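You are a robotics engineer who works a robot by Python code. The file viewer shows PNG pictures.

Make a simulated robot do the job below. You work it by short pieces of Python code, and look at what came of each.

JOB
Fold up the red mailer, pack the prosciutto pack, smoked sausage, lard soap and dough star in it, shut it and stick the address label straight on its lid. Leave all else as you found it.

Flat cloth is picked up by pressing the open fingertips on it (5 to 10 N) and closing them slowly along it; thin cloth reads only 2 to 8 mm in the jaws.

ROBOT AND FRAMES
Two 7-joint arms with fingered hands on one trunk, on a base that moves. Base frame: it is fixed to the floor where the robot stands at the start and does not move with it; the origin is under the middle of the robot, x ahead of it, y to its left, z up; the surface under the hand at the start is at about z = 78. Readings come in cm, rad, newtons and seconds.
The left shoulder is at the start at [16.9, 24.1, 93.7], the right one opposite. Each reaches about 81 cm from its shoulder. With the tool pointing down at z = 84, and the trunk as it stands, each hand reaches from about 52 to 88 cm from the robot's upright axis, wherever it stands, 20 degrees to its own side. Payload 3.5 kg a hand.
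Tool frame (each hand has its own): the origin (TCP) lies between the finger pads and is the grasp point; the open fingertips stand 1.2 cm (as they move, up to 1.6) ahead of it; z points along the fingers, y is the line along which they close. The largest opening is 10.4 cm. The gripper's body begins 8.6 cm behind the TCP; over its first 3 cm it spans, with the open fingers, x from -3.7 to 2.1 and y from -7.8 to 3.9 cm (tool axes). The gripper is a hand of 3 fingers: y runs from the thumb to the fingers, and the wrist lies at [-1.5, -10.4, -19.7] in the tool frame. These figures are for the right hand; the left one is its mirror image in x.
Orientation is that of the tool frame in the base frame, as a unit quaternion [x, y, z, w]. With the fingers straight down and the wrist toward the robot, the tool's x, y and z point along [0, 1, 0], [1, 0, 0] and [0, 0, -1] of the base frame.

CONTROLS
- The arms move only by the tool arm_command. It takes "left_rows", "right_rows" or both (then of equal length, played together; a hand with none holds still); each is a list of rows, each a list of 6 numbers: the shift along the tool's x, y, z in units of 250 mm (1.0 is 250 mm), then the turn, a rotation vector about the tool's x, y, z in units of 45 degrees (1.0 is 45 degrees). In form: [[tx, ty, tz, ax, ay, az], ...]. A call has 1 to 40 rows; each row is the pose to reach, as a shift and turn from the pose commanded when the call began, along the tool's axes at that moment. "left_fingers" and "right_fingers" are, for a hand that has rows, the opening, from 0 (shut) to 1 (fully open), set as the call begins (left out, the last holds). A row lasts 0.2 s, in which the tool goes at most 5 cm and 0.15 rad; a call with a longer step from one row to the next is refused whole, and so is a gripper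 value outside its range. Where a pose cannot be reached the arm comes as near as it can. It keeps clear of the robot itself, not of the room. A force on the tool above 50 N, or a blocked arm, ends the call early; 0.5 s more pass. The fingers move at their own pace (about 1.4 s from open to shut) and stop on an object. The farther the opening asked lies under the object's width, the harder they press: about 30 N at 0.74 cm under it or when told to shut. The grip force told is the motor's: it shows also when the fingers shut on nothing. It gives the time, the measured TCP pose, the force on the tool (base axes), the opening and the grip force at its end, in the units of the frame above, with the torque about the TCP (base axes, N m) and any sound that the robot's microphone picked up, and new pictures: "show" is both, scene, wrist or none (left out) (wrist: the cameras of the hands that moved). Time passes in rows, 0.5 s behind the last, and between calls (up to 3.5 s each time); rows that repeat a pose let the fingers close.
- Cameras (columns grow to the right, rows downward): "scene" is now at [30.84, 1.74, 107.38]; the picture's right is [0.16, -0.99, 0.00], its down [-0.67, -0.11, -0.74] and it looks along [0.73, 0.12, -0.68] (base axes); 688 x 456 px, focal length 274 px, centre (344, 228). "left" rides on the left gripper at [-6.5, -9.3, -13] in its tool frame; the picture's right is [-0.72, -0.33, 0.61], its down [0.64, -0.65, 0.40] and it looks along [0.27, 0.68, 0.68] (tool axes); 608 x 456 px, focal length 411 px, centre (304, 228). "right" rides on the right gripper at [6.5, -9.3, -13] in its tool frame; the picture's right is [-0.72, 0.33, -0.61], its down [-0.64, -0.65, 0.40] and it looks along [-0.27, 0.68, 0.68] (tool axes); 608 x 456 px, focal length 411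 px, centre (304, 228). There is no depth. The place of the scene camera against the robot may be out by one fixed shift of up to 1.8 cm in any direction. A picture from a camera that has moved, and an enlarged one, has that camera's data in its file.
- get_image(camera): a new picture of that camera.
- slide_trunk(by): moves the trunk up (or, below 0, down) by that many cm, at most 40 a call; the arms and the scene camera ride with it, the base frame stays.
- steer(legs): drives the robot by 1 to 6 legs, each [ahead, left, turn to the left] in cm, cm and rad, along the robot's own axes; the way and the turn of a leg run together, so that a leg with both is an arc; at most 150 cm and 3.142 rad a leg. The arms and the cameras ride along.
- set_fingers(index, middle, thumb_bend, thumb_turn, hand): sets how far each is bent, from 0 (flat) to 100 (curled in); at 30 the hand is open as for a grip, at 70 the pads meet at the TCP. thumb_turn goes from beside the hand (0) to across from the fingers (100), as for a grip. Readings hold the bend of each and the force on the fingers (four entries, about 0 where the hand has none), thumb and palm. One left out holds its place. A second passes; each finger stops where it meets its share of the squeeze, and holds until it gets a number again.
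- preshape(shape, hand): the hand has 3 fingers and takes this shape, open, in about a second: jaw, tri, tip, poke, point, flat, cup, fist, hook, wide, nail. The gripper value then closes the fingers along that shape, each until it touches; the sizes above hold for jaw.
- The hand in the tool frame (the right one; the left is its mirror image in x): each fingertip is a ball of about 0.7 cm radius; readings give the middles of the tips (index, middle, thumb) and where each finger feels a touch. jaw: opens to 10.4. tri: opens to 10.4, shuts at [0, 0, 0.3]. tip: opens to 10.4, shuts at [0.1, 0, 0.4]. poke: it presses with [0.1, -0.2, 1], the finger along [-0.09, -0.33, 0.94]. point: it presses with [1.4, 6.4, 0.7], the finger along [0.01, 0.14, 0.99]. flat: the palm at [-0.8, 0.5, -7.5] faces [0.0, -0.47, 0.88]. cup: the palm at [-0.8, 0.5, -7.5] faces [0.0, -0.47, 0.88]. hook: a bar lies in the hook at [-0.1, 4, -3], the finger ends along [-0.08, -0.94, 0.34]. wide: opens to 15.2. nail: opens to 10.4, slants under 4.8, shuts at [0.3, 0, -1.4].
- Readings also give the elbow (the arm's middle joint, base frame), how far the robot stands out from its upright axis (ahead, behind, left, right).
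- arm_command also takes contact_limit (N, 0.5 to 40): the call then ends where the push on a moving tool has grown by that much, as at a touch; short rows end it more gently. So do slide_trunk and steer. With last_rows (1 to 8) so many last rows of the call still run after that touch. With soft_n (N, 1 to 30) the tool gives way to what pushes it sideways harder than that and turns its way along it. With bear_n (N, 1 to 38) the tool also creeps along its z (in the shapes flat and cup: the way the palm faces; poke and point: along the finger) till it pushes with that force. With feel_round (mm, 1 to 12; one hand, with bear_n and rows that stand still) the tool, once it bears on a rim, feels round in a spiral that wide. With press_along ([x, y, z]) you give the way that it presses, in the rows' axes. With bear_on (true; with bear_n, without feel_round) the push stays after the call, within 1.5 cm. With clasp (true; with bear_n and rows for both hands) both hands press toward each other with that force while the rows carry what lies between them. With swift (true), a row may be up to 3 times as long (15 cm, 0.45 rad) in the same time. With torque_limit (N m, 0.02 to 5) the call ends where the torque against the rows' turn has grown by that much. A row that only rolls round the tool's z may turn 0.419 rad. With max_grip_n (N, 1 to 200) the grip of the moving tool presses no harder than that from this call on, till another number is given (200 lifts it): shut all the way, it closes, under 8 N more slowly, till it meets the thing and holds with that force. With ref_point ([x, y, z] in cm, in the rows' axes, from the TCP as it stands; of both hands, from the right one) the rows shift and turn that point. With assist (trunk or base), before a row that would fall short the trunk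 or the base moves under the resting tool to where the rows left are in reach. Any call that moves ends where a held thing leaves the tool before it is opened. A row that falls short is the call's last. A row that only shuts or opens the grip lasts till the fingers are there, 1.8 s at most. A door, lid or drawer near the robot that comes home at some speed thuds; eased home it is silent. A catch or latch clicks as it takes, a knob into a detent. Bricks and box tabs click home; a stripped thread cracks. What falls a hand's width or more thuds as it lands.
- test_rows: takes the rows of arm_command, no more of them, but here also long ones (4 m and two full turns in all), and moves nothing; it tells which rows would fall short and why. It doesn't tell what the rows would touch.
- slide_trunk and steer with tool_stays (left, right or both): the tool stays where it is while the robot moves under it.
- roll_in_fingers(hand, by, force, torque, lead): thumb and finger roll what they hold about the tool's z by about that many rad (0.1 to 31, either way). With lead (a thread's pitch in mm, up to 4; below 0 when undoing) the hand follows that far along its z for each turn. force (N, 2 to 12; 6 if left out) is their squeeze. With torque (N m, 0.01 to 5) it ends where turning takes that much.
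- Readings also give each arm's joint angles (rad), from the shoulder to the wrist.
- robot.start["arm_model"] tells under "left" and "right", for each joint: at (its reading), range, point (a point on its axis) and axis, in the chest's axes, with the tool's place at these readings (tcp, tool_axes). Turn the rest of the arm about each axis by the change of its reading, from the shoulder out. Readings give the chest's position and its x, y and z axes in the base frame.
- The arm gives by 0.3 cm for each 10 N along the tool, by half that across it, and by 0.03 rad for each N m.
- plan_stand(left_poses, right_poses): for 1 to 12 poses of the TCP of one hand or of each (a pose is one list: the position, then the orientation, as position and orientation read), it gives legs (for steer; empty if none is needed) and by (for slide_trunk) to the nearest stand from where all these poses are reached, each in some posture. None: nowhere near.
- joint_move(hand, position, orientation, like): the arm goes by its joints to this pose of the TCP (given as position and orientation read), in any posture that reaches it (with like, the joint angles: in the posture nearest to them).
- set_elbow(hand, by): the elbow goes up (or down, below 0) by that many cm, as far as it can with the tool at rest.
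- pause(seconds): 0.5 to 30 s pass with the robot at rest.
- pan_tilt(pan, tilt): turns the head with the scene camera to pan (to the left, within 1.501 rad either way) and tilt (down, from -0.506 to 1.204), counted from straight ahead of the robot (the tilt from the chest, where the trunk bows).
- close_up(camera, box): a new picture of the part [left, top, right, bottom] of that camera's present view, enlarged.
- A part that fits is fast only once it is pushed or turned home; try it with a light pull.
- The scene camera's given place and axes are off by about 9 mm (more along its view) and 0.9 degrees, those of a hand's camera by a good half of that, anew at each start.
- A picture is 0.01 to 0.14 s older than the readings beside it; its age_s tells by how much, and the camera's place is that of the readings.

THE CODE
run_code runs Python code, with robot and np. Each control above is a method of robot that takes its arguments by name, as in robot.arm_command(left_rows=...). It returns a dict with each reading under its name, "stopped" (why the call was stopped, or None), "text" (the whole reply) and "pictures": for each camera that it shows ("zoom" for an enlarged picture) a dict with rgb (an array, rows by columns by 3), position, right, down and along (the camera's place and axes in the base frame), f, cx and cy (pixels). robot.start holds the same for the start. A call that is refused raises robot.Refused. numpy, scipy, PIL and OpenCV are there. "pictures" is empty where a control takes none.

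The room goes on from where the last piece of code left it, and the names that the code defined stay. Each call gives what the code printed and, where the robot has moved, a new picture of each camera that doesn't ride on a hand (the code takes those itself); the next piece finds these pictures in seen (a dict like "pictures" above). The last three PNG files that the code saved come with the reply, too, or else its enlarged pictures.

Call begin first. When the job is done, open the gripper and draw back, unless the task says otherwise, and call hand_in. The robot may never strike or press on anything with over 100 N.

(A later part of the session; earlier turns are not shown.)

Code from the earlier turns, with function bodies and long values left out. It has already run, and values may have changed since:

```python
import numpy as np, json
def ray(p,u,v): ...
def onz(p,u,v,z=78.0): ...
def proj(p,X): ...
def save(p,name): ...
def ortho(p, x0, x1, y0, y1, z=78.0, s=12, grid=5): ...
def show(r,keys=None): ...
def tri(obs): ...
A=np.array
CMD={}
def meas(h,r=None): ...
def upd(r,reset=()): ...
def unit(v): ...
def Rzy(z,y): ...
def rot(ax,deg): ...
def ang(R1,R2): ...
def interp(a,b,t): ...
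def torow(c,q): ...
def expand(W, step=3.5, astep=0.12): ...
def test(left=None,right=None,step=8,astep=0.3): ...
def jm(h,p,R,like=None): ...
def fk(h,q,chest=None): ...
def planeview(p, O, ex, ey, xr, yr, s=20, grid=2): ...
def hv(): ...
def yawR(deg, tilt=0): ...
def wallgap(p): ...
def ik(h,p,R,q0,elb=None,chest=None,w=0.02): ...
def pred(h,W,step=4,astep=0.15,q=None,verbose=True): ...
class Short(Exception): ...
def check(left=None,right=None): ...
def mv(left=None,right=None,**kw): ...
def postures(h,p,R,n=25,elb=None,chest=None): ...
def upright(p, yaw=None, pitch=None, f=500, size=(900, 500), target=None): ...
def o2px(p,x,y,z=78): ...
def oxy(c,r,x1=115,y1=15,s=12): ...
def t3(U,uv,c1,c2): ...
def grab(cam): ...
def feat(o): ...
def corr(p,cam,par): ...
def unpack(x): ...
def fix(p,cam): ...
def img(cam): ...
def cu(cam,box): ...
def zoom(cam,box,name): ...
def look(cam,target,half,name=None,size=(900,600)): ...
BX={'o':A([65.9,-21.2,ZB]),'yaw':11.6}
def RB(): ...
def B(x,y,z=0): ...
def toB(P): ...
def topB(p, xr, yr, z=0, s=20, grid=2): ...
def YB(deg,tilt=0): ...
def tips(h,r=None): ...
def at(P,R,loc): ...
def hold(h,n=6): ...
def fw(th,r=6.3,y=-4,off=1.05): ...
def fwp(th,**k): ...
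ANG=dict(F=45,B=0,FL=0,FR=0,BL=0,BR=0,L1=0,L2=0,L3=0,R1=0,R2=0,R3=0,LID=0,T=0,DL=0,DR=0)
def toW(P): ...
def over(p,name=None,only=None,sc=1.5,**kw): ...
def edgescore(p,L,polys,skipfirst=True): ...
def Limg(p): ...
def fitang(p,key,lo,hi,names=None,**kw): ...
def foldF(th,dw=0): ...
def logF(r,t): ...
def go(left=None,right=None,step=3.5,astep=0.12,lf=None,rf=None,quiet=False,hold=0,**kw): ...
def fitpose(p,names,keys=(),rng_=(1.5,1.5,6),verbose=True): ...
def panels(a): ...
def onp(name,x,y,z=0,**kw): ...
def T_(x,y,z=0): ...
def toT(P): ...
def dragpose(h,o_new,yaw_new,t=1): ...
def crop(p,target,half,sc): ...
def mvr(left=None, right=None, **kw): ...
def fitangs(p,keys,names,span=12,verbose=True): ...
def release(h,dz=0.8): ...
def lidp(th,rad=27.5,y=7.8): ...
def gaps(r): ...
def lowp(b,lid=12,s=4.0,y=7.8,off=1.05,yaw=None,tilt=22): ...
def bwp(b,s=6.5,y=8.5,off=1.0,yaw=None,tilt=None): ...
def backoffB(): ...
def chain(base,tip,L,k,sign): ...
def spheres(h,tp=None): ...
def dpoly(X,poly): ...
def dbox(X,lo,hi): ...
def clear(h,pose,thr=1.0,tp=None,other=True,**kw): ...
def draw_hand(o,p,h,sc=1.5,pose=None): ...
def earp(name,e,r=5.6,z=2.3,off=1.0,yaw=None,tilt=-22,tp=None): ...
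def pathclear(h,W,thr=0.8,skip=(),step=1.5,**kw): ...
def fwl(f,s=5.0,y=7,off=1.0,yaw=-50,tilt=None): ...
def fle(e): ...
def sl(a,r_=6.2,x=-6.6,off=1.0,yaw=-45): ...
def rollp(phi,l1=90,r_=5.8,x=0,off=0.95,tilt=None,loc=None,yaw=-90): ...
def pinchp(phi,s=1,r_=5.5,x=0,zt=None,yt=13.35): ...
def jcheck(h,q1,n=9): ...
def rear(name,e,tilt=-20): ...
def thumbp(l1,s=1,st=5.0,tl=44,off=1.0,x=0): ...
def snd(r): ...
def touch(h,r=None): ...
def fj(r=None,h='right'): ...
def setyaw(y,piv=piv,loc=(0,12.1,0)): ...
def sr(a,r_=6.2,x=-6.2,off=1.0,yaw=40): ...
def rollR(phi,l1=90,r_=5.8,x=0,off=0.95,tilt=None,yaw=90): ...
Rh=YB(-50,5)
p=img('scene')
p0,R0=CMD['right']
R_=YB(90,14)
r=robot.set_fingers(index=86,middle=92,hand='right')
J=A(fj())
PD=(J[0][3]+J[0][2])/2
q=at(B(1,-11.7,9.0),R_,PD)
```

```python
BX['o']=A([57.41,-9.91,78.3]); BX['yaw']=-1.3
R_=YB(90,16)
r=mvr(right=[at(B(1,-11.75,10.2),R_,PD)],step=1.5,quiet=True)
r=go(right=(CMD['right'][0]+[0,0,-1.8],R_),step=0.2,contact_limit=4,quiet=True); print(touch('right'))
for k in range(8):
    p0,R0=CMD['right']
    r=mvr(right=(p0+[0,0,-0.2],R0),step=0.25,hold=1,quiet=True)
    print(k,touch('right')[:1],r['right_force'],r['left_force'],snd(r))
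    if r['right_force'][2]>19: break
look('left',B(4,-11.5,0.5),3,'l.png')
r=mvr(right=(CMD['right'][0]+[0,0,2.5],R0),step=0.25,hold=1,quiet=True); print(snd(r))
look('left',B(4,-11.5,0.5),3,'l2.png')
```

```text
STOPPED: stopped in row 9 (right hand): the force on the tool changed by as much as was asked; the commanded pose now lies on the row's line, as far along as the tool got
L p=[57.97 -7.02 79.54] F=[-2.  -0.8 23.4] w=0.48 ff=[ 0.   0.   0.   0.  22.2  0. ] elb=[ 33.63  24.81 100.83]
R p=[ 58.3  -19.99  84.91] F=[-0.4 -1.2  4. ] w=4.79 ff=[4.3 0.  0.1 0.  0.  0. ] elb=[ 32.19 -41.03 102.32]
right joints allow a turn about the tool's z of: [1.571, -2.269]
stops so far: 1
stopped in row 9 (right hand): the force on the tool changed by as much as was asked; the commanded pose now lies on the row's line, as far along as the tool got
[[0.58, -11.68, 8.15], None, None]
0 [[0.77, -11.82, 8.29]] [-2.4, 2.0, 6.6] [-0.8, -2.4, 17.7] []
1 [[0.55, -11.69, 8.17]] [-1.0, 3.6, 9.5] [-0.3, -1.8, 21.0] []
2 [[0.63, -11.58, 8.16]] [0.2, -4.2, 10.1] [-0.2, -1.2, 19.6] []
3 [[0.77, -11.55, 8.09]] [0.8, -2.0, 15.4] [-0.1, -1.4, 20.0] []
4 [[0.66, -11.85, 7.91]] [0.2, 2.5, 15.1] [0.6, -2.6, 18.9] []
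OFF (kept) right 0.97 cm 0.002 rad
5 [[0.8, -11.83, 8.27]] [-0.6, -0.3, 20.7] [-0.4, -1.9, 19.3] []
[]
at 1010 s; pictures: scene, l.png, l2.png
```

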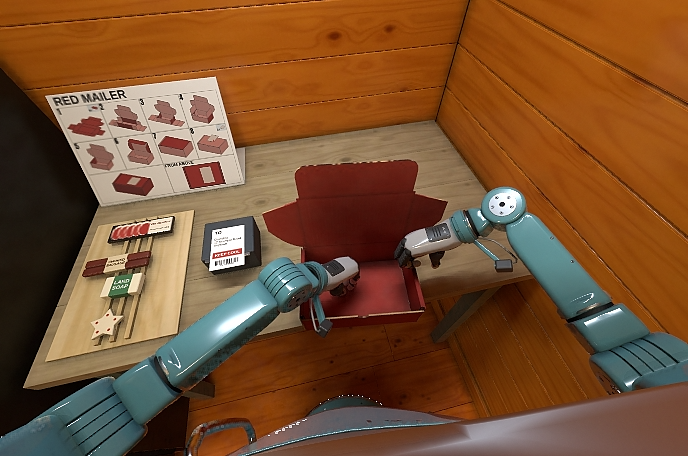

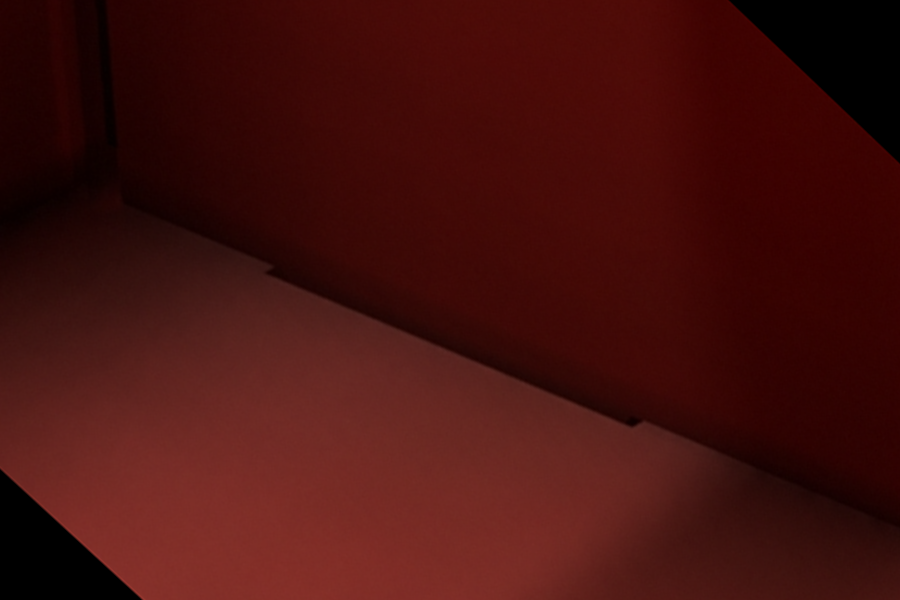

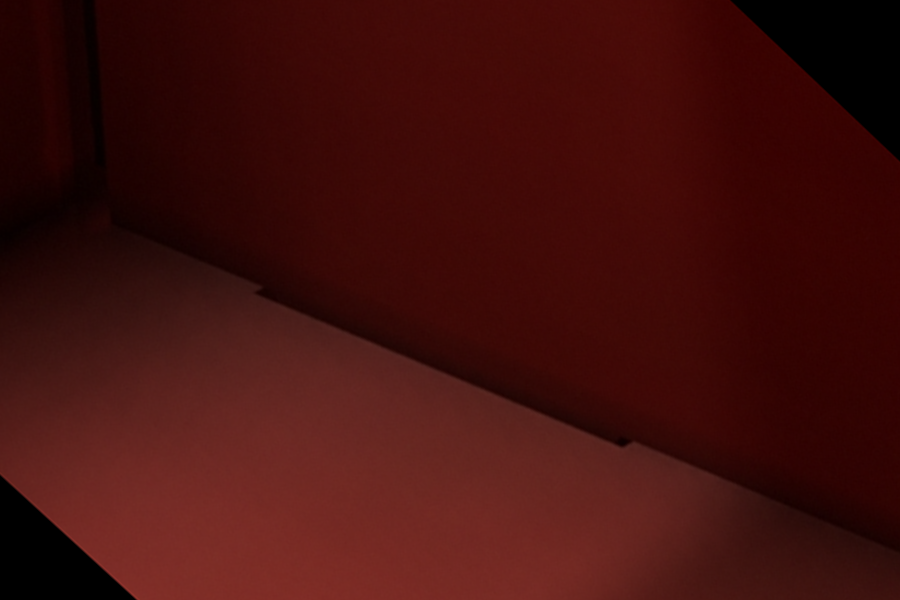

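```python
r=mvr(right=(CMD['right'][0]+[0,0,6],CMD['right'][1]),step=2,quiet=True)
r=robot.preshape(shape='jaw',hand='right'); upd(r)
r=release('left')
r=mvr(left=[(B(0.5,3,12),Rh),(B(0,13,16),YB(-90,16))],step=2.5,quiet=True)
r=robot.arm_command(right_rows=[[0]*6]*5,right_fingers=0.06); upd(r,['right'])
Rh2=YB(50,5)
W=[(B(0.5,-3,13),Rh2),(B(0.5,-3,2.0),Rh2)]; print(pathclear('right',W,1.5))
r=mv(right=W,step=2.5,quiet=True)
look('right',B(4,11.5,0.5),3,'r.png'); look('right',B(-4,11.5,0.5),4,'r2.png')
r=robot.set_fingers(thumb_bend=8,hand='left'); upd(r)
for k in range(2): r=robot.set_fingers(index=86,middle=92,hand='left'); upd(r)
print(r['left_bend'],r['left_fingertips'],snd(r))
```

```text
resync left 1.25 0.004
{'base': 'thumb3 0.7', 'table': 'thumb3 1.1'}
[86.0, 92.0, 2.0, 100.0] [[-0.38, -1.6, -2.79], [0.95, -1.47, -4.3], [0.94, -7.44, -0.63]] []
at 1026 s; pictures: scene, r.png, r2.png
```

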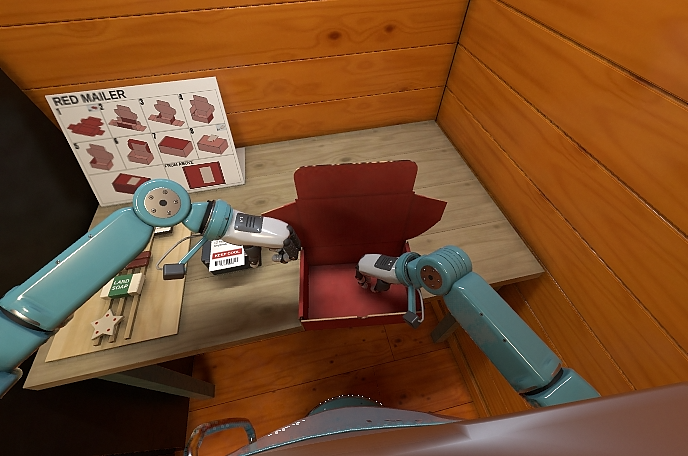

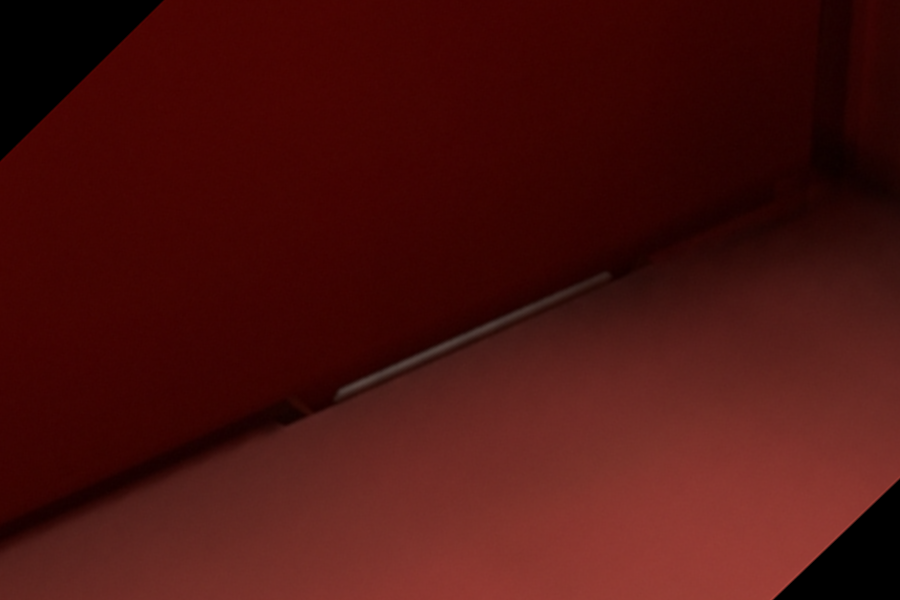

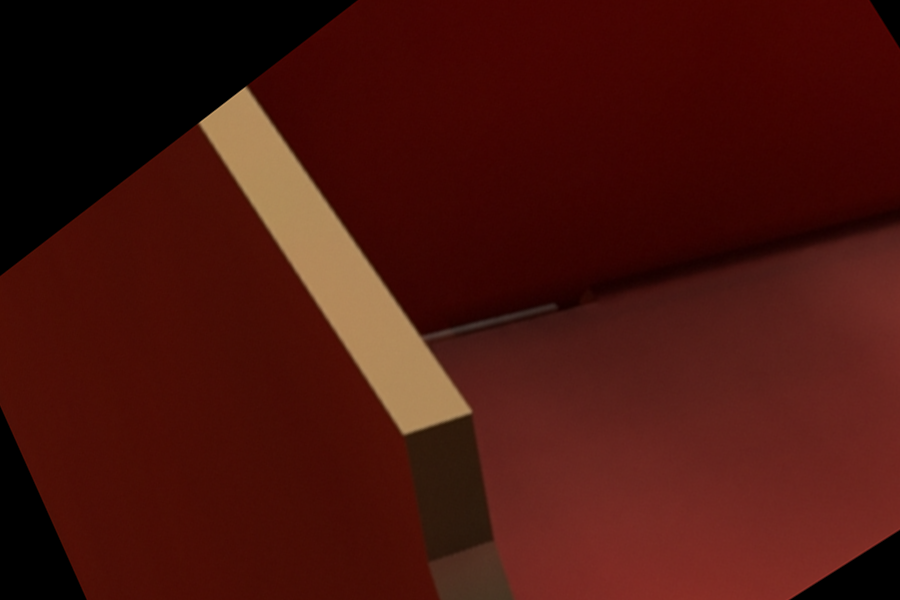

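```python
r=go(right=(B(0.5,-3,0.6),Rh2),step=0.3,contact_limit=3,quiet=True)
r=hold('right',18)
J=A(fj(h='left'))*[-1,1,1]; PDL=(J[0][3]+J[0][2])/2
R_=YB(-90,16)
q=at(B(0,11.75,9.0),R_,PDL); print(clear('left',q,1.5))
r=mvr(left=[at(B(0,11.75,10.2),R_,PDL)],step=1.5,quiet=True)
r=go(left=(CMD['left'][0]+[0,0,-1.8],R_),step=0.2,contact_limit=4,quiet=True); print(touch('left'))
for k in range(9):
    p0,R0=CMD['left']
    r=mvr(left=(p0+[0,0,-0.2],R0),step=0.25,hold=1,quiet=True)
    print(k,touch('left')[:1],r['left_force'],r['right_force'],snd(r))
    if r['left_force'][2]>20: break
look('right',B(4,11.5,0.5),3,'r.png')
r=mvr(left=(CMD['left'][0]+[0,0,2.5],R0),step=0.25,hold=1,quiet=True); print(snd(r))
look('right',B(2,11.5,0.5),7,'r2.png')
```

```text
STOPPED: stopped in row 4 (right hand): the force on the tool changed by as much as was asked; the commanded pose now lies on the row's line, as far along as the tool got
L p=[57.9   3.21 94.15] F=[-0.2  0.6  0.3] w=4.88 ff=[0.  0.1 0.1 0.  0.  0.1] elb=[ 37.9   35.73 108.15]
R p=[ 57.9  -12.73  79.61] F=[-1.1 -0.2  0.7] w=0.68 ff=[0.  0.1 0.1 0.  0.6 0. ] elb=[ 26.35 -35.27  99.1 ]
right joints allow a turn about the tool's z of: [0.524, -3.491]
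stops so far: 1
stopped in row 4 (right hand): the force on the tool changed by as much as was asked; the commanded pose now lies on the row's line, as far along as the tool got
L p=[57.75  3.21 94.18] F=[ 1.   0.3 -0.4] w=4.88 ff=[0.  0.1 0.  0.  0.  0.1] elb=[ 37.9   35.73 108.15]
R p=[ 58.03 -12.66  79.61] F=[-3.9 -4.  18.4] w=0.68 ff=[ 0.   0.   0.1  0.  17.6  0.1] elb=[ 26.19 -34.91  98.97]
right joints allow a turn about the tool's z of: [0.524, -3.316]
stops so far: 1
{'L1': 'index3 0.2', 'L3': 'index3 0.1'}
STOPPED: stopped in row 9 (left hand): the force on the tool changed by as much as was asked; the commanded pose now lies on the row's line, as far along as the tool got
L p=[58.27  0.5  85.02] F=[-0.8  0.5  3.5] w=4.88 ff=[3.  0.1 0.  0.  0.  0. ] elb=[ 37.19  31.34 105.36]
R p=[ 57.99 -12.71  79.6 ] F=[-3.5 -3.9 17.7] w=0.59 ff=[ 0.   0.   0.   0.  17.3  0.1] elb=[ 26.43 -35.04  98.87]
left joints allow a turn about the tool's z of: [2.269, -1.92]
stops so far: 1
stopped in row 9 (left hand): the force on the tool changed by as much as was asked; the commanded pose now lies on the row's line, as far along as the tool got
[[0.1, 12.01, 8.24], None, None]
0 [[0.3, 11.89, 8.03]] [0.4, -0.7, 5.5] [-4.0, -4.6, 17.5] []
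1 [[0.17, 11.99, 8.29]] [2.5, -1.6, 7.8] [-3.9, -5.1, 17.2] []
2 [[0.27, 11.94, 8.17]] [0.8, 2.4, 10.9] [-3.4, -4.7, 18.6] ['heard: click, click']
3 [[0.2, 11.73, 8.16]] [-0.3, 0.5, 11.1] [-3.7, -4.1, 20.3] []
4 [[0.33, 11.96, 8.13]] [-2.4, -3.5, 15.7] [-3.8, -4.3, 19.0] []
OFF (kept) left 0.98 cm 0.003 rad
5 [[0.19, 11.78, 8.16]] [-2.2, 2.7, 22.2] [-2.5, -3.9, 17.2] []
[]
at 1041 s; pictures: scene, r.png, r2.png
```

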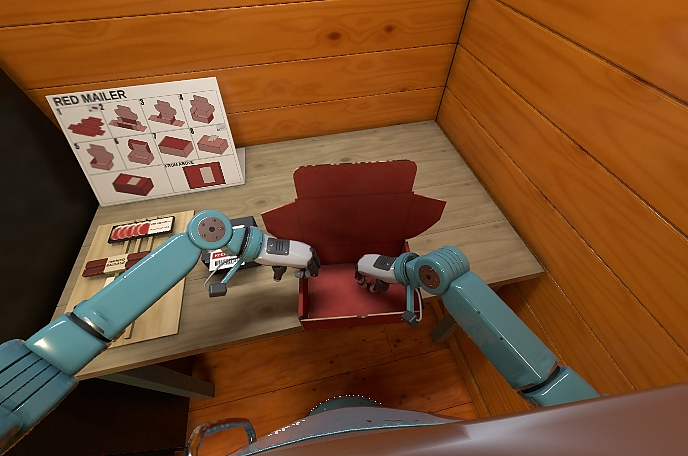

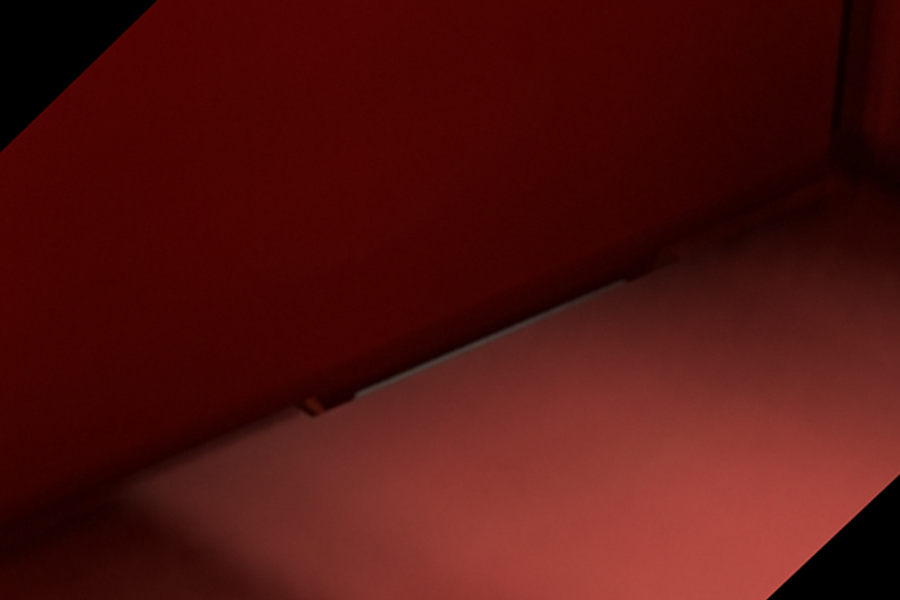

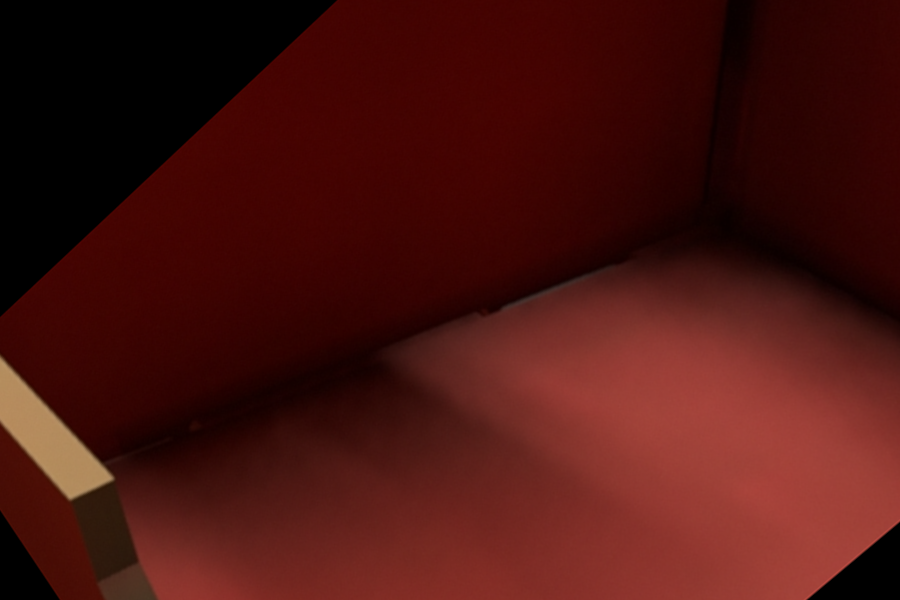

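```python
R_=YB(-90,8)
r=mvr(left=[at(B(0,11.75,10.2),R_,PDL)],step=1.5,quiet=True)
r=go(left=(CMD['left'][0]+[0,0,-1.8],R_),step=0.2,contact_limit=4,quiet=True); print(touch('left'))
for k in range(9):
    p0,R0=CMD['left']
    r=mvr(left=(p0+[0,0,-0.2],R0),step=0.25,hold=1,quiet=True)
    print(k,touch('left')[:1],r['left_force'],r['right_force'],snd(r))
    if r['left_force'][2]>23: break
look('right',B(4,11.5,0.5),3,'r.png')
r=mvr(left=(CMD['left'][0]+[0,0,2.8],R0),step=0.25,hold=1,quiet=True); print(snd(r))
look('right',B(4,11.5,0.5),3,'r2.png')
look('scene',B(-6,11.5,6),3.5,'z2.png')
```

```text
STOPPED: stopped in row 9 (left hand): the force on the tool changed by as much as was asked; the commanded pose now lies on the row's line, as far along as the tool got
L p=[58.25  0.43 84.75] F=[-0.4  0.2  3.8] w=4.78 ff=[4.  0.1 0.  0.  0.  0. ] elb=[ 38.54  31.04 105.89]
R p=[ 57.94 -12.52  79.62] F=[-3.2 -3.3 17.9] w=0.64 ff=[ 0.   0.   0.   0.1 18.   0.1] elb=[ 26.35 -35.41  99.19]
left joints allow a turn about the tool's z of: [2.443, -1.92]
stops so far: 1
stopped in row 9 (left hand): the force on the tool changed by as much as was asked; the commanded pose now lies on the row's line, as far along as the tool got
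[[-0.04, 11.98, 8.13], None, None]
0 [[0.09, 11.73, 8.22]] [1.3, -2.8, 5.9] [-4.2, -2.8, 17.5] []
1 [[0.06, 11.95, 8.21]] [-2.4, -4.8, 6.3] [-2.2, -2.6, 17.2] []
2 [[0.13, 11.88, 8.15]] [-0.7, 1.0, 10.6] [-1.8, -2.9, 17.4] []
3 [[0.17, 12.05, 8.18]] [-0.4, 0.3, 14.6] [-1.8, -1.9, 16.5] []
4 [[0.04, 12.14, 8.09]] [3.4, -0.3, 15.8] [-1.6, -1.5, 19.4] []
5 [[0.03, 12.31, 8.09]] [2.1, -0.1, 19.6] [-0.2, -0.1, 19.1] []
6 [[0.5, 12.22, 8.23]] [-4.3, -4.0, 17.7] [0.5, 1.3, 15.5] []
7 [[0.26, 12.13, 8.09]] [-2.2, -0.6, 19.3] [1.1, 1.7, 17.8] []
8 [[0.03, 12.19, 8.18]] [0.3, -3.9, 18.7] [0.3, 1.9, 16.7] []
[]
at 1057 s; pictures: scene, r.png, r2.png, z2.png
```

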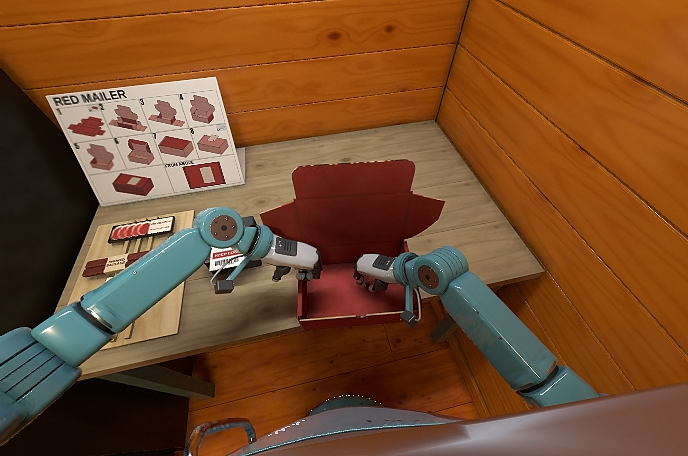

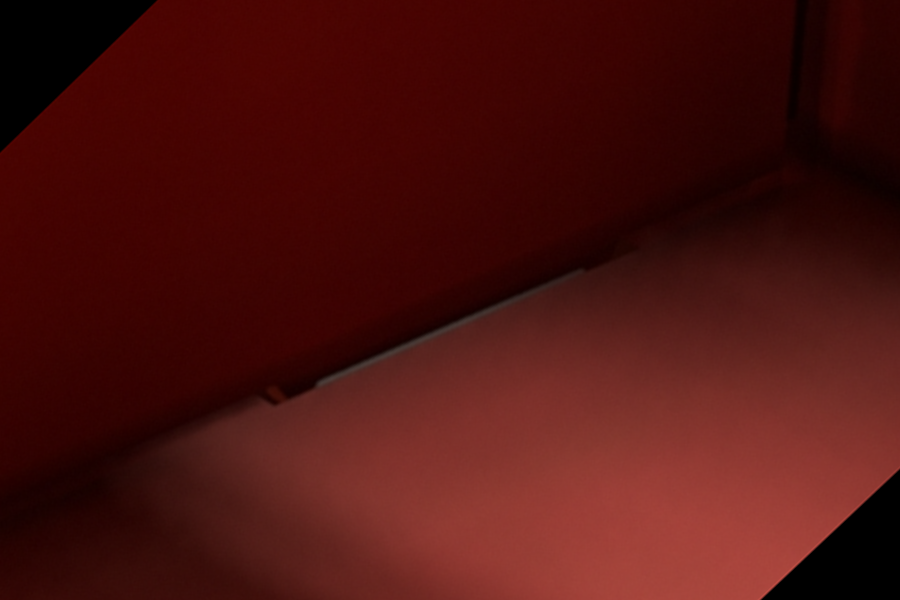

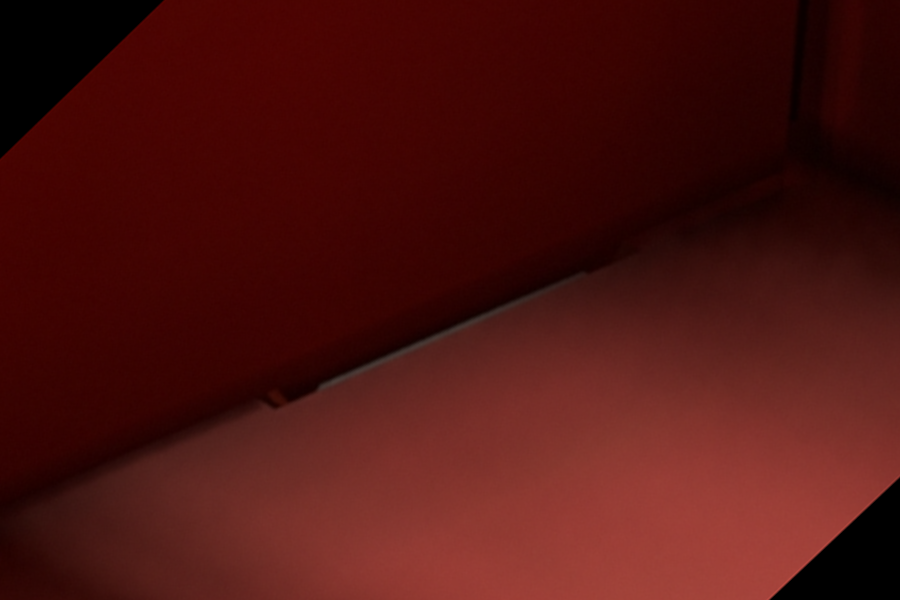

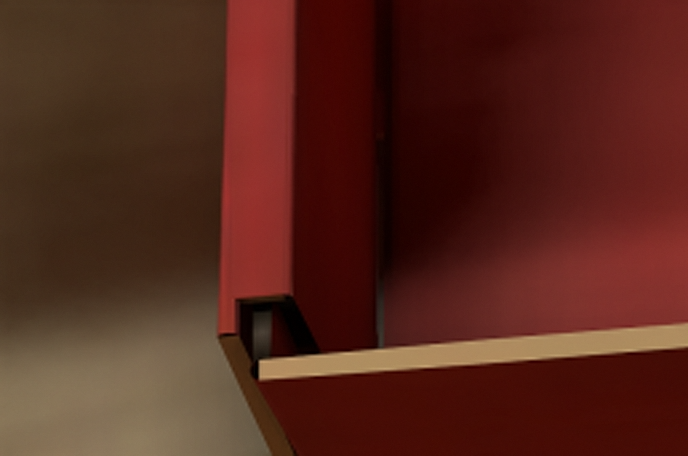

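```python
BX['o']=BX['o']+RB()@[0,0.45,0]
R_=YB(-90,13)
r=mvr(left=[at(B(1.5,11.7,10.0),R_,PDL)],step=1.5,quiet=True)
r=go(left=(CMD['left'][0]+[0,0,-1.8],R_),step=0.2,contact_limit=4,quiet=True); print(touch('left'))
for k in range(7):
    p0,R0=CMD['left']
    r=mvr(left=(p0+[0,0,-0.3],R0),step=0.3,hold=1,quiet=True)
    print(k,touch('left')[:1],r['left_force'],r['right_force'],snd(r))
    if r['left_force'][2]>28: break
look('right',B(4,11.5,0.5),3,'r.png')
r=mvr(left=(CMD['left'][0]+[0,0,3.2],R0),step=0.3,hold=1,quiet=True); print(snd(r))
look('right',B(4,11.5,0.5),3,'r2.png')
look('scene',B(0,0,6),15,'z2.png')
```

```text
STOPPED: stopped in row 7 (left hand): the force on the tool changed by as much as was asked; the commanded pose now lies on the row's line, as far along as the tool got
L p=[59.52  0.89 84.62] F=[-1.   1.7  3.3] w=4.88 ff=[3.  0.1 0.  0.  0.  0. ] elb=[ 38.22  30.79 105.52]
R p=[ 58.02 -12.44  79.59] F=[-2.2  0.4 17.6] w=0.79 ff=[ 0.   0.   0.   0.  17.5  0. ] elb=[ 26.24 -34.89  99.12]
left joints allow a turn about the tool's z of: [2.269, -1.92]
stops so far: 1
stopped in row 7 (left hand): the force on the tool changed by as much as was asked; the commanded pose now lies on the row's line, as far along as the tool got
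[[1.35, 11.85, 7.87], None, None]
0 [[1.33, 11.87, 8.1]] [0.0, -0.6, 5.1] [-1.2, 0.0, 17.4] []
1 [[1.29, 11.79, 7.99]] [-1.0, -0.7, 12.3] [-1.1, 1.2, 16.7] []
OFF (kept) left 0.92 cm 0.004 rad
2 [[1.52, 11.76, 8.17]] [0.9, 1.3, 13.8] [-1.8, 0.2, 18.2] []
OFF (kept) left 1.27 cm 0.008 rad
3 [[1.42, 11.71, 8.29]] [-0.8, 0.8, 21.2] [-2.2, 0.1, 18.8] []
OFF (kept) left 1.30 cm 0.007 rad
4 [[1.62, 11.83, 8.03]] [-3.2, -1.6, 21.8] [-0.3, 0.5, 17.4] []
OFF (kept) left 1.44 cm 0.007 rad
5 [[1.36, 11.55, 7.93]] [-1.9, -0.5, 25.8] [-0.2, 0.1, 17.7] []
OFF (kept) left 1.63 cm 0.009 rad
6 [[1.61, 11.76, 8.01]] [0.6, -3.1, 28.1] [1.2, 1.2, 18.1] []
[]
at 1069 s; pictures: scene, r.png, r2.png, z2.png
```

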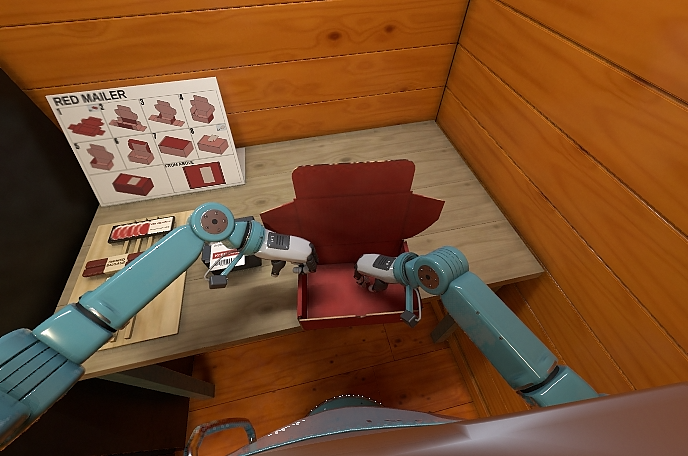

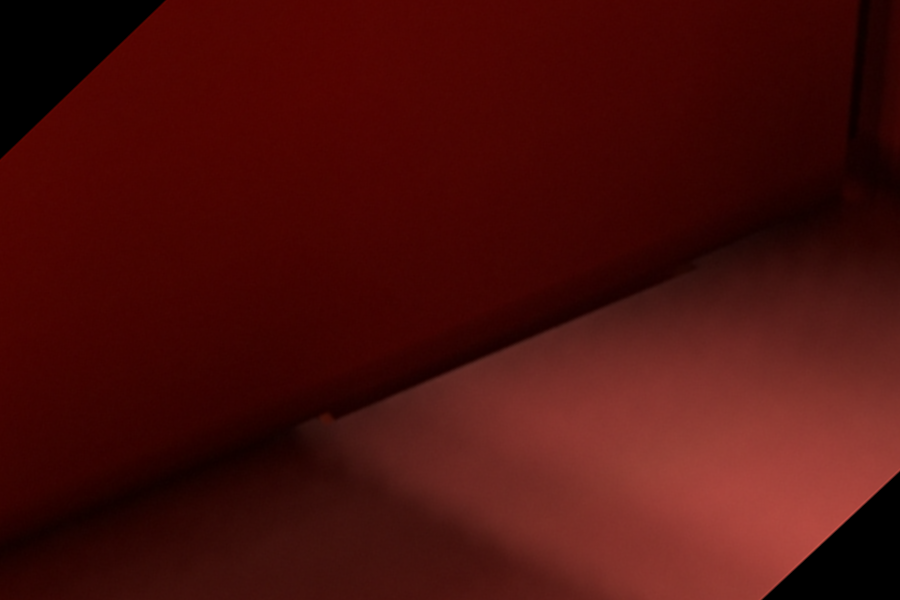

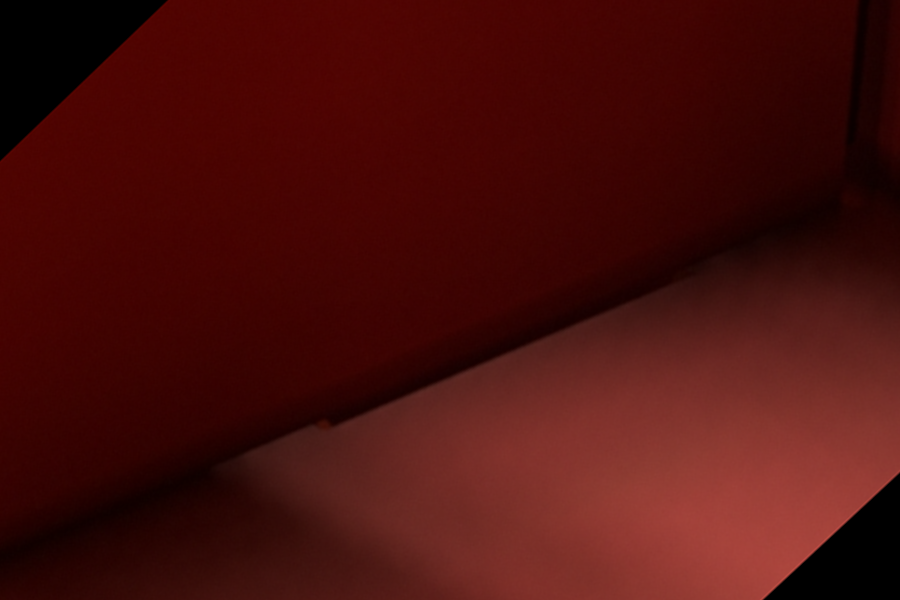

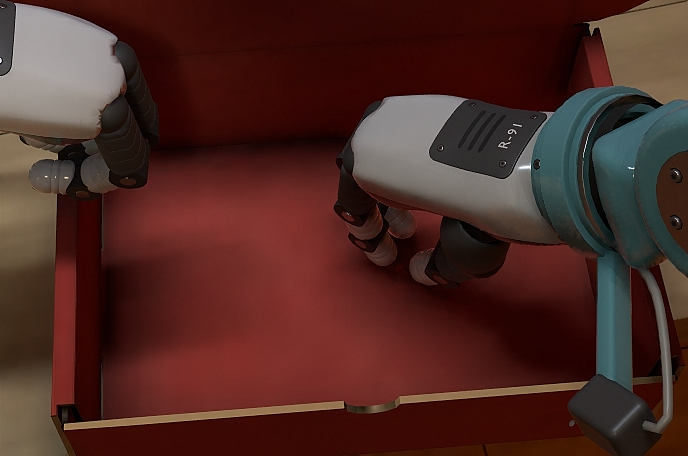

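```python
r=mvr(left=[(CMD['left'][0]+[0,0,6],CMD['left'][1]),(B(-6,24,20),YB(-45,5))],step=3,quiet=True)
r=robot.preshape(shape='jaw',hand='left'); upd(r)
r=release('right')
Rf=YB(0,0)
r=mvr(right=[(B(0,-2,12.5),Rh2),(B(-8.1,-1,13),Rf)],step=2.5,quiet=True)
r=mvr(right=CMD['right'],rf=0.35,hold=3,quiet=True)
ANG.update(L2=90,L3=90,R2=90,R3=90)
p=img('scene'); over(p,'s.png',sc=2)
W=[(B(-8.1,-1,4.6),Rf)]; print(pathclear('right',W,1.2),check(right=W)[0])
```

```text
resync right 0.90 0.002
Traceback (most recent call last):
  File "code159", line 5, in <module>
    r=mvr(right=[(B(0,-2,12.5),Rh2),(B(-8.1,-1,13),Rf)],step=2.5,quiet=True)
  File "code56", line 7, in mvr
    try: return mv(None if L is None else list(L),None if Rr_ is None else list(Rr_),**kw)
                ~~^^^^^^^^^^^^^^^^^^^^^^^^^^^^^^^^^^^^^^^^^^^^^^^^^^^^^^^^^^^^^^^^^^^^^^^^
  File "code15", line 19, in mv
    if not ok: raise Short(t)
               ^^^^^^^^^^^^^^
Short: right hand would fall short: row 8 (row 8: the arm would meet the robot's body; short by 0.4 cm and 0.035 rad; the last pose is in reach with the trunk moved by 5.0 cm; with assist the robot looks for a place from which the rows are in reach)
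right fingertips at the last pose, as now bent (base frame): [[50.3, -9.8, 90.8], [50.3, -11.5, 90.8], [48.1, -10.4, 90.9]]
at 1074 s; pictures: scene
```

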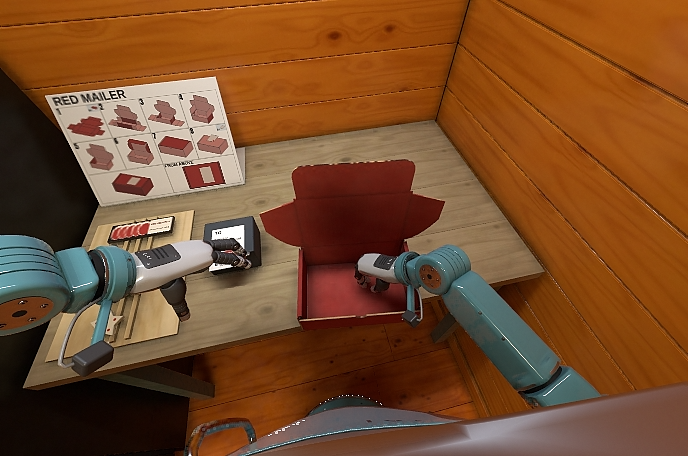

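```python
for yy,tl in [(-4,-8),(-5,0),(-5,-8),(-2,-10)]:
    Rf=YB(0,tl); print(yy,tl,check(right=[(B(0,-3,11),Rh2),(B(-8.1,yy,11),Rf),(B(-8.1,yy,4.6),Rf)])[0],clear('right',(B(-8.1,yy,4.6),Rf),1.2))
```

```text
-4 -8 True {'F': 'middle3 0.0'}
-5 0 True {'F': 'middle3 0.1'}
-5 -8 True {'F': 'middle3 0.0'}
-2 -10 True {'F': 'middle3 -0.0'}
at 1074 s; pictures: scene
```

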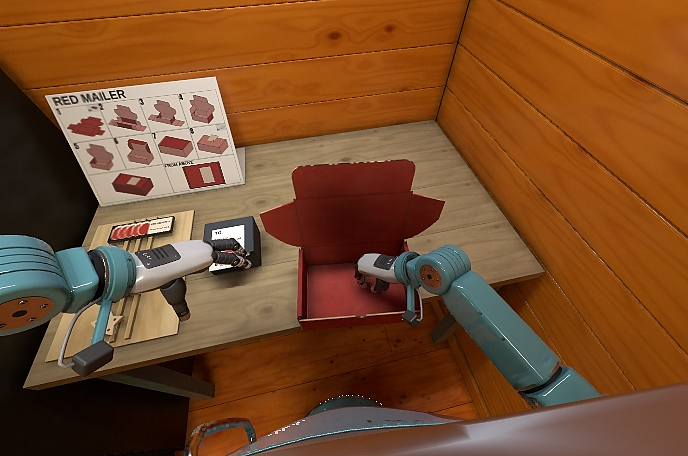

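```python
Rf=YB(0,-10)
r=mvr(right=[(B(0,-3,11),Rh2),(B(-8.1,-2,11),Rf)],step=2.5,quiet=True)
r=mvr(right=CMD['right'],rf=0.35,hold=3,quiet=True)
r=mvr(right=(B(-8.1,-2,4.6),Rf),step=1.5,quiet=True); print(r['right_finger forces'])
r=mvr(right=CMD['right'],rf=0.0,hold=6,max_grip_n=12,quiet=True); print(r['right_finger forces'],touch('right'),r['right_width'],r['right_force'])
p=img('scene'); over(p,'s.png',sc=2)
```

```text
[0.1, 0.0, 0.0, 0.0, 0.0, 0.0]
[8.2, 2.9, 0.0, 0.0, 11.3, 0.0] [[-7.87, -1.56, 4.03], [-7.94, -3.26, 3.99], [-8.36, -2.22, 4.32]] 0.0 [-0.1, -0.6, -0.4]
at 1083 s; pictures: scene, s.png
```

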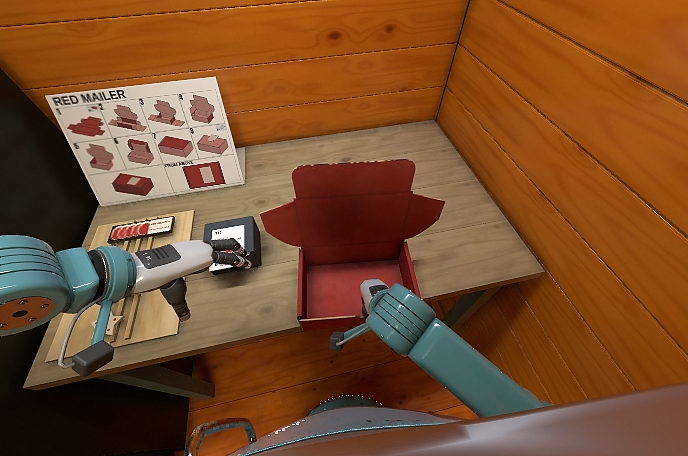

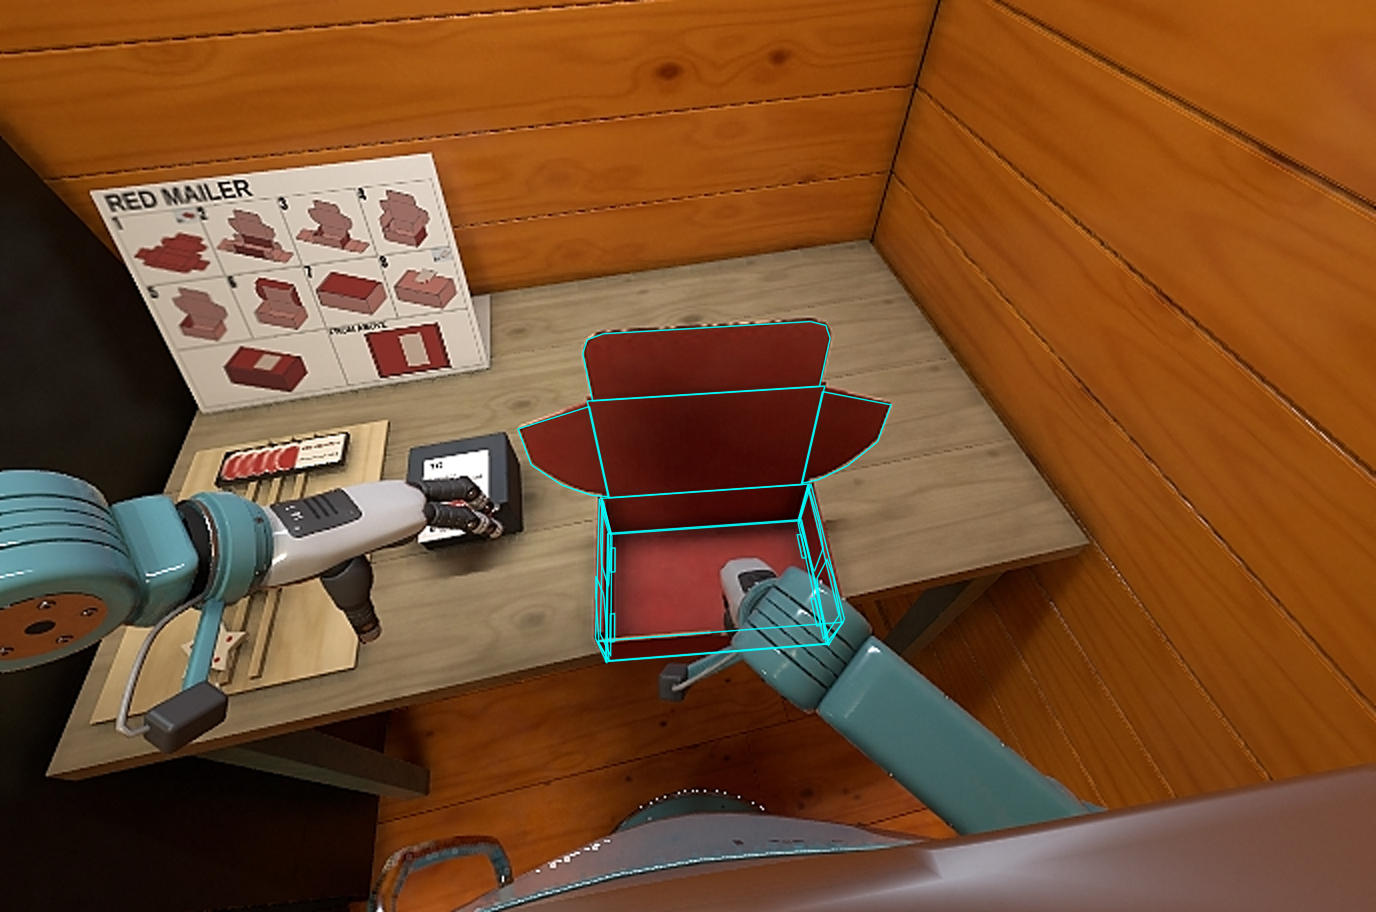

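```python
def carry(h,o1,yaw1,n=4):
    o0=BX['o'].copy(); y0=BX['yaw']; p,R=CMD[h]; pl=RB().T@(p-o0); Rl=RB().T@R; W=[]
    for t in np.linspace(0,1,n+1)[1:]:
        Rz=rot([0,0,1],y0+(yaw1-y0)*t); W.append((o0+(A(o1)-o0)*t+Rz@pl,Rz@Rl))
    return W
o1=T_(12,11.5,0.3); print(o1)
W=carry('right',o1,6.8)
r=mvr(right=W,step=1.0,astep=0.03,hold=1,quiet=True); print(r['right_force'],r['right_finger forces'],snd(r))
BX['o']=A(o1); BX['yaw']=6.8
r=mvr(right=CMD['right'],rf=0.35,hold=4,max_grip_n=200,quiet=True)
r=mvr(right=[(CMD['right'][0]+[0,0,7],CMD['right'][1]),(B(-6,-20,16),YB(20,0))],step=2.5,quiet=True); print(gaps(r))
p=img('scene'); fitpose(p,['L1','R1','L3','R3','LID','T','DR','DL','F','base'],rng_=(0.7,0.7,4)); over(p,'s.png',sc=2)
```

```text
[ 64.75 -10.76  78.3 ]
[0.2, 0.2, 0.2] [7.8, 3.8, 0.0, 0.0, 11.8, 0.0] []
(np.float64(13.0), np.float64(21.9))
fit [ 64.55 -10.1   78.3 ] 10.04 {} score 0.43
at 1090 s; pictures: scene, s.png
```

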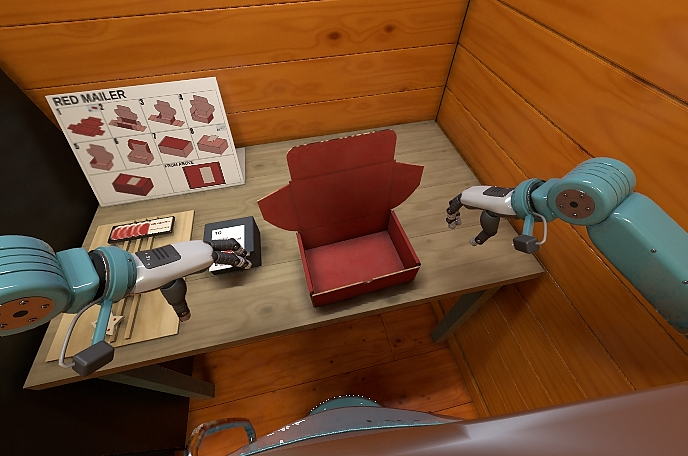

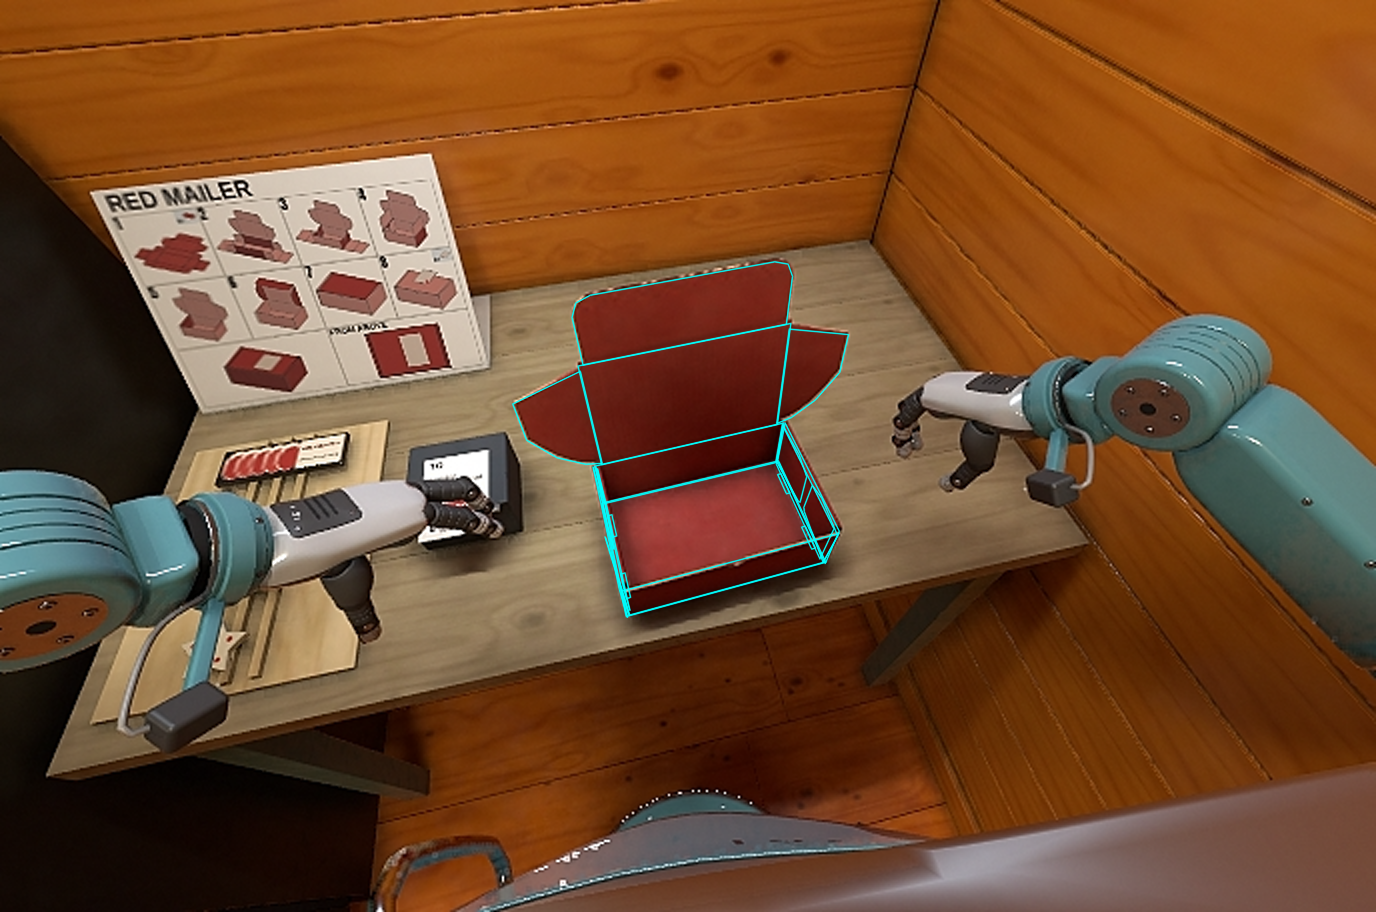

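```python
r=robot.set_elbow(hand='right',by=-7); upd(r,['right']); print(gaps(r),r['right_elbow'])
W=[(A([56,24,100]),yawR(20,0))]
print(check(left=W)); r=mv(left=W,quiet=True); print(r['left_elbow'],r['left_joint angles'])
p=img('left'); save(p,'l.png')
look('scene',[68,45,81],20,'z.png')
```

```text
(np.float64(23.0), np.float64(21.9)) [27.83, -39.65, 100.48]
(True, 'every row is in reach\nleft fingertips at the last pose, as now bent (base frame): [[61.7, 25.4, 99.8], [61.1, 27.0, 99.7], [50.4, 22.0, 99.9]]')
[29.03, 41.95, 109.25] [0.358, 0.843, -0.483, 2.438, 0.372, -1.791, 1.108]
at 1094 s; pictures: scene, l.png, z.png
```

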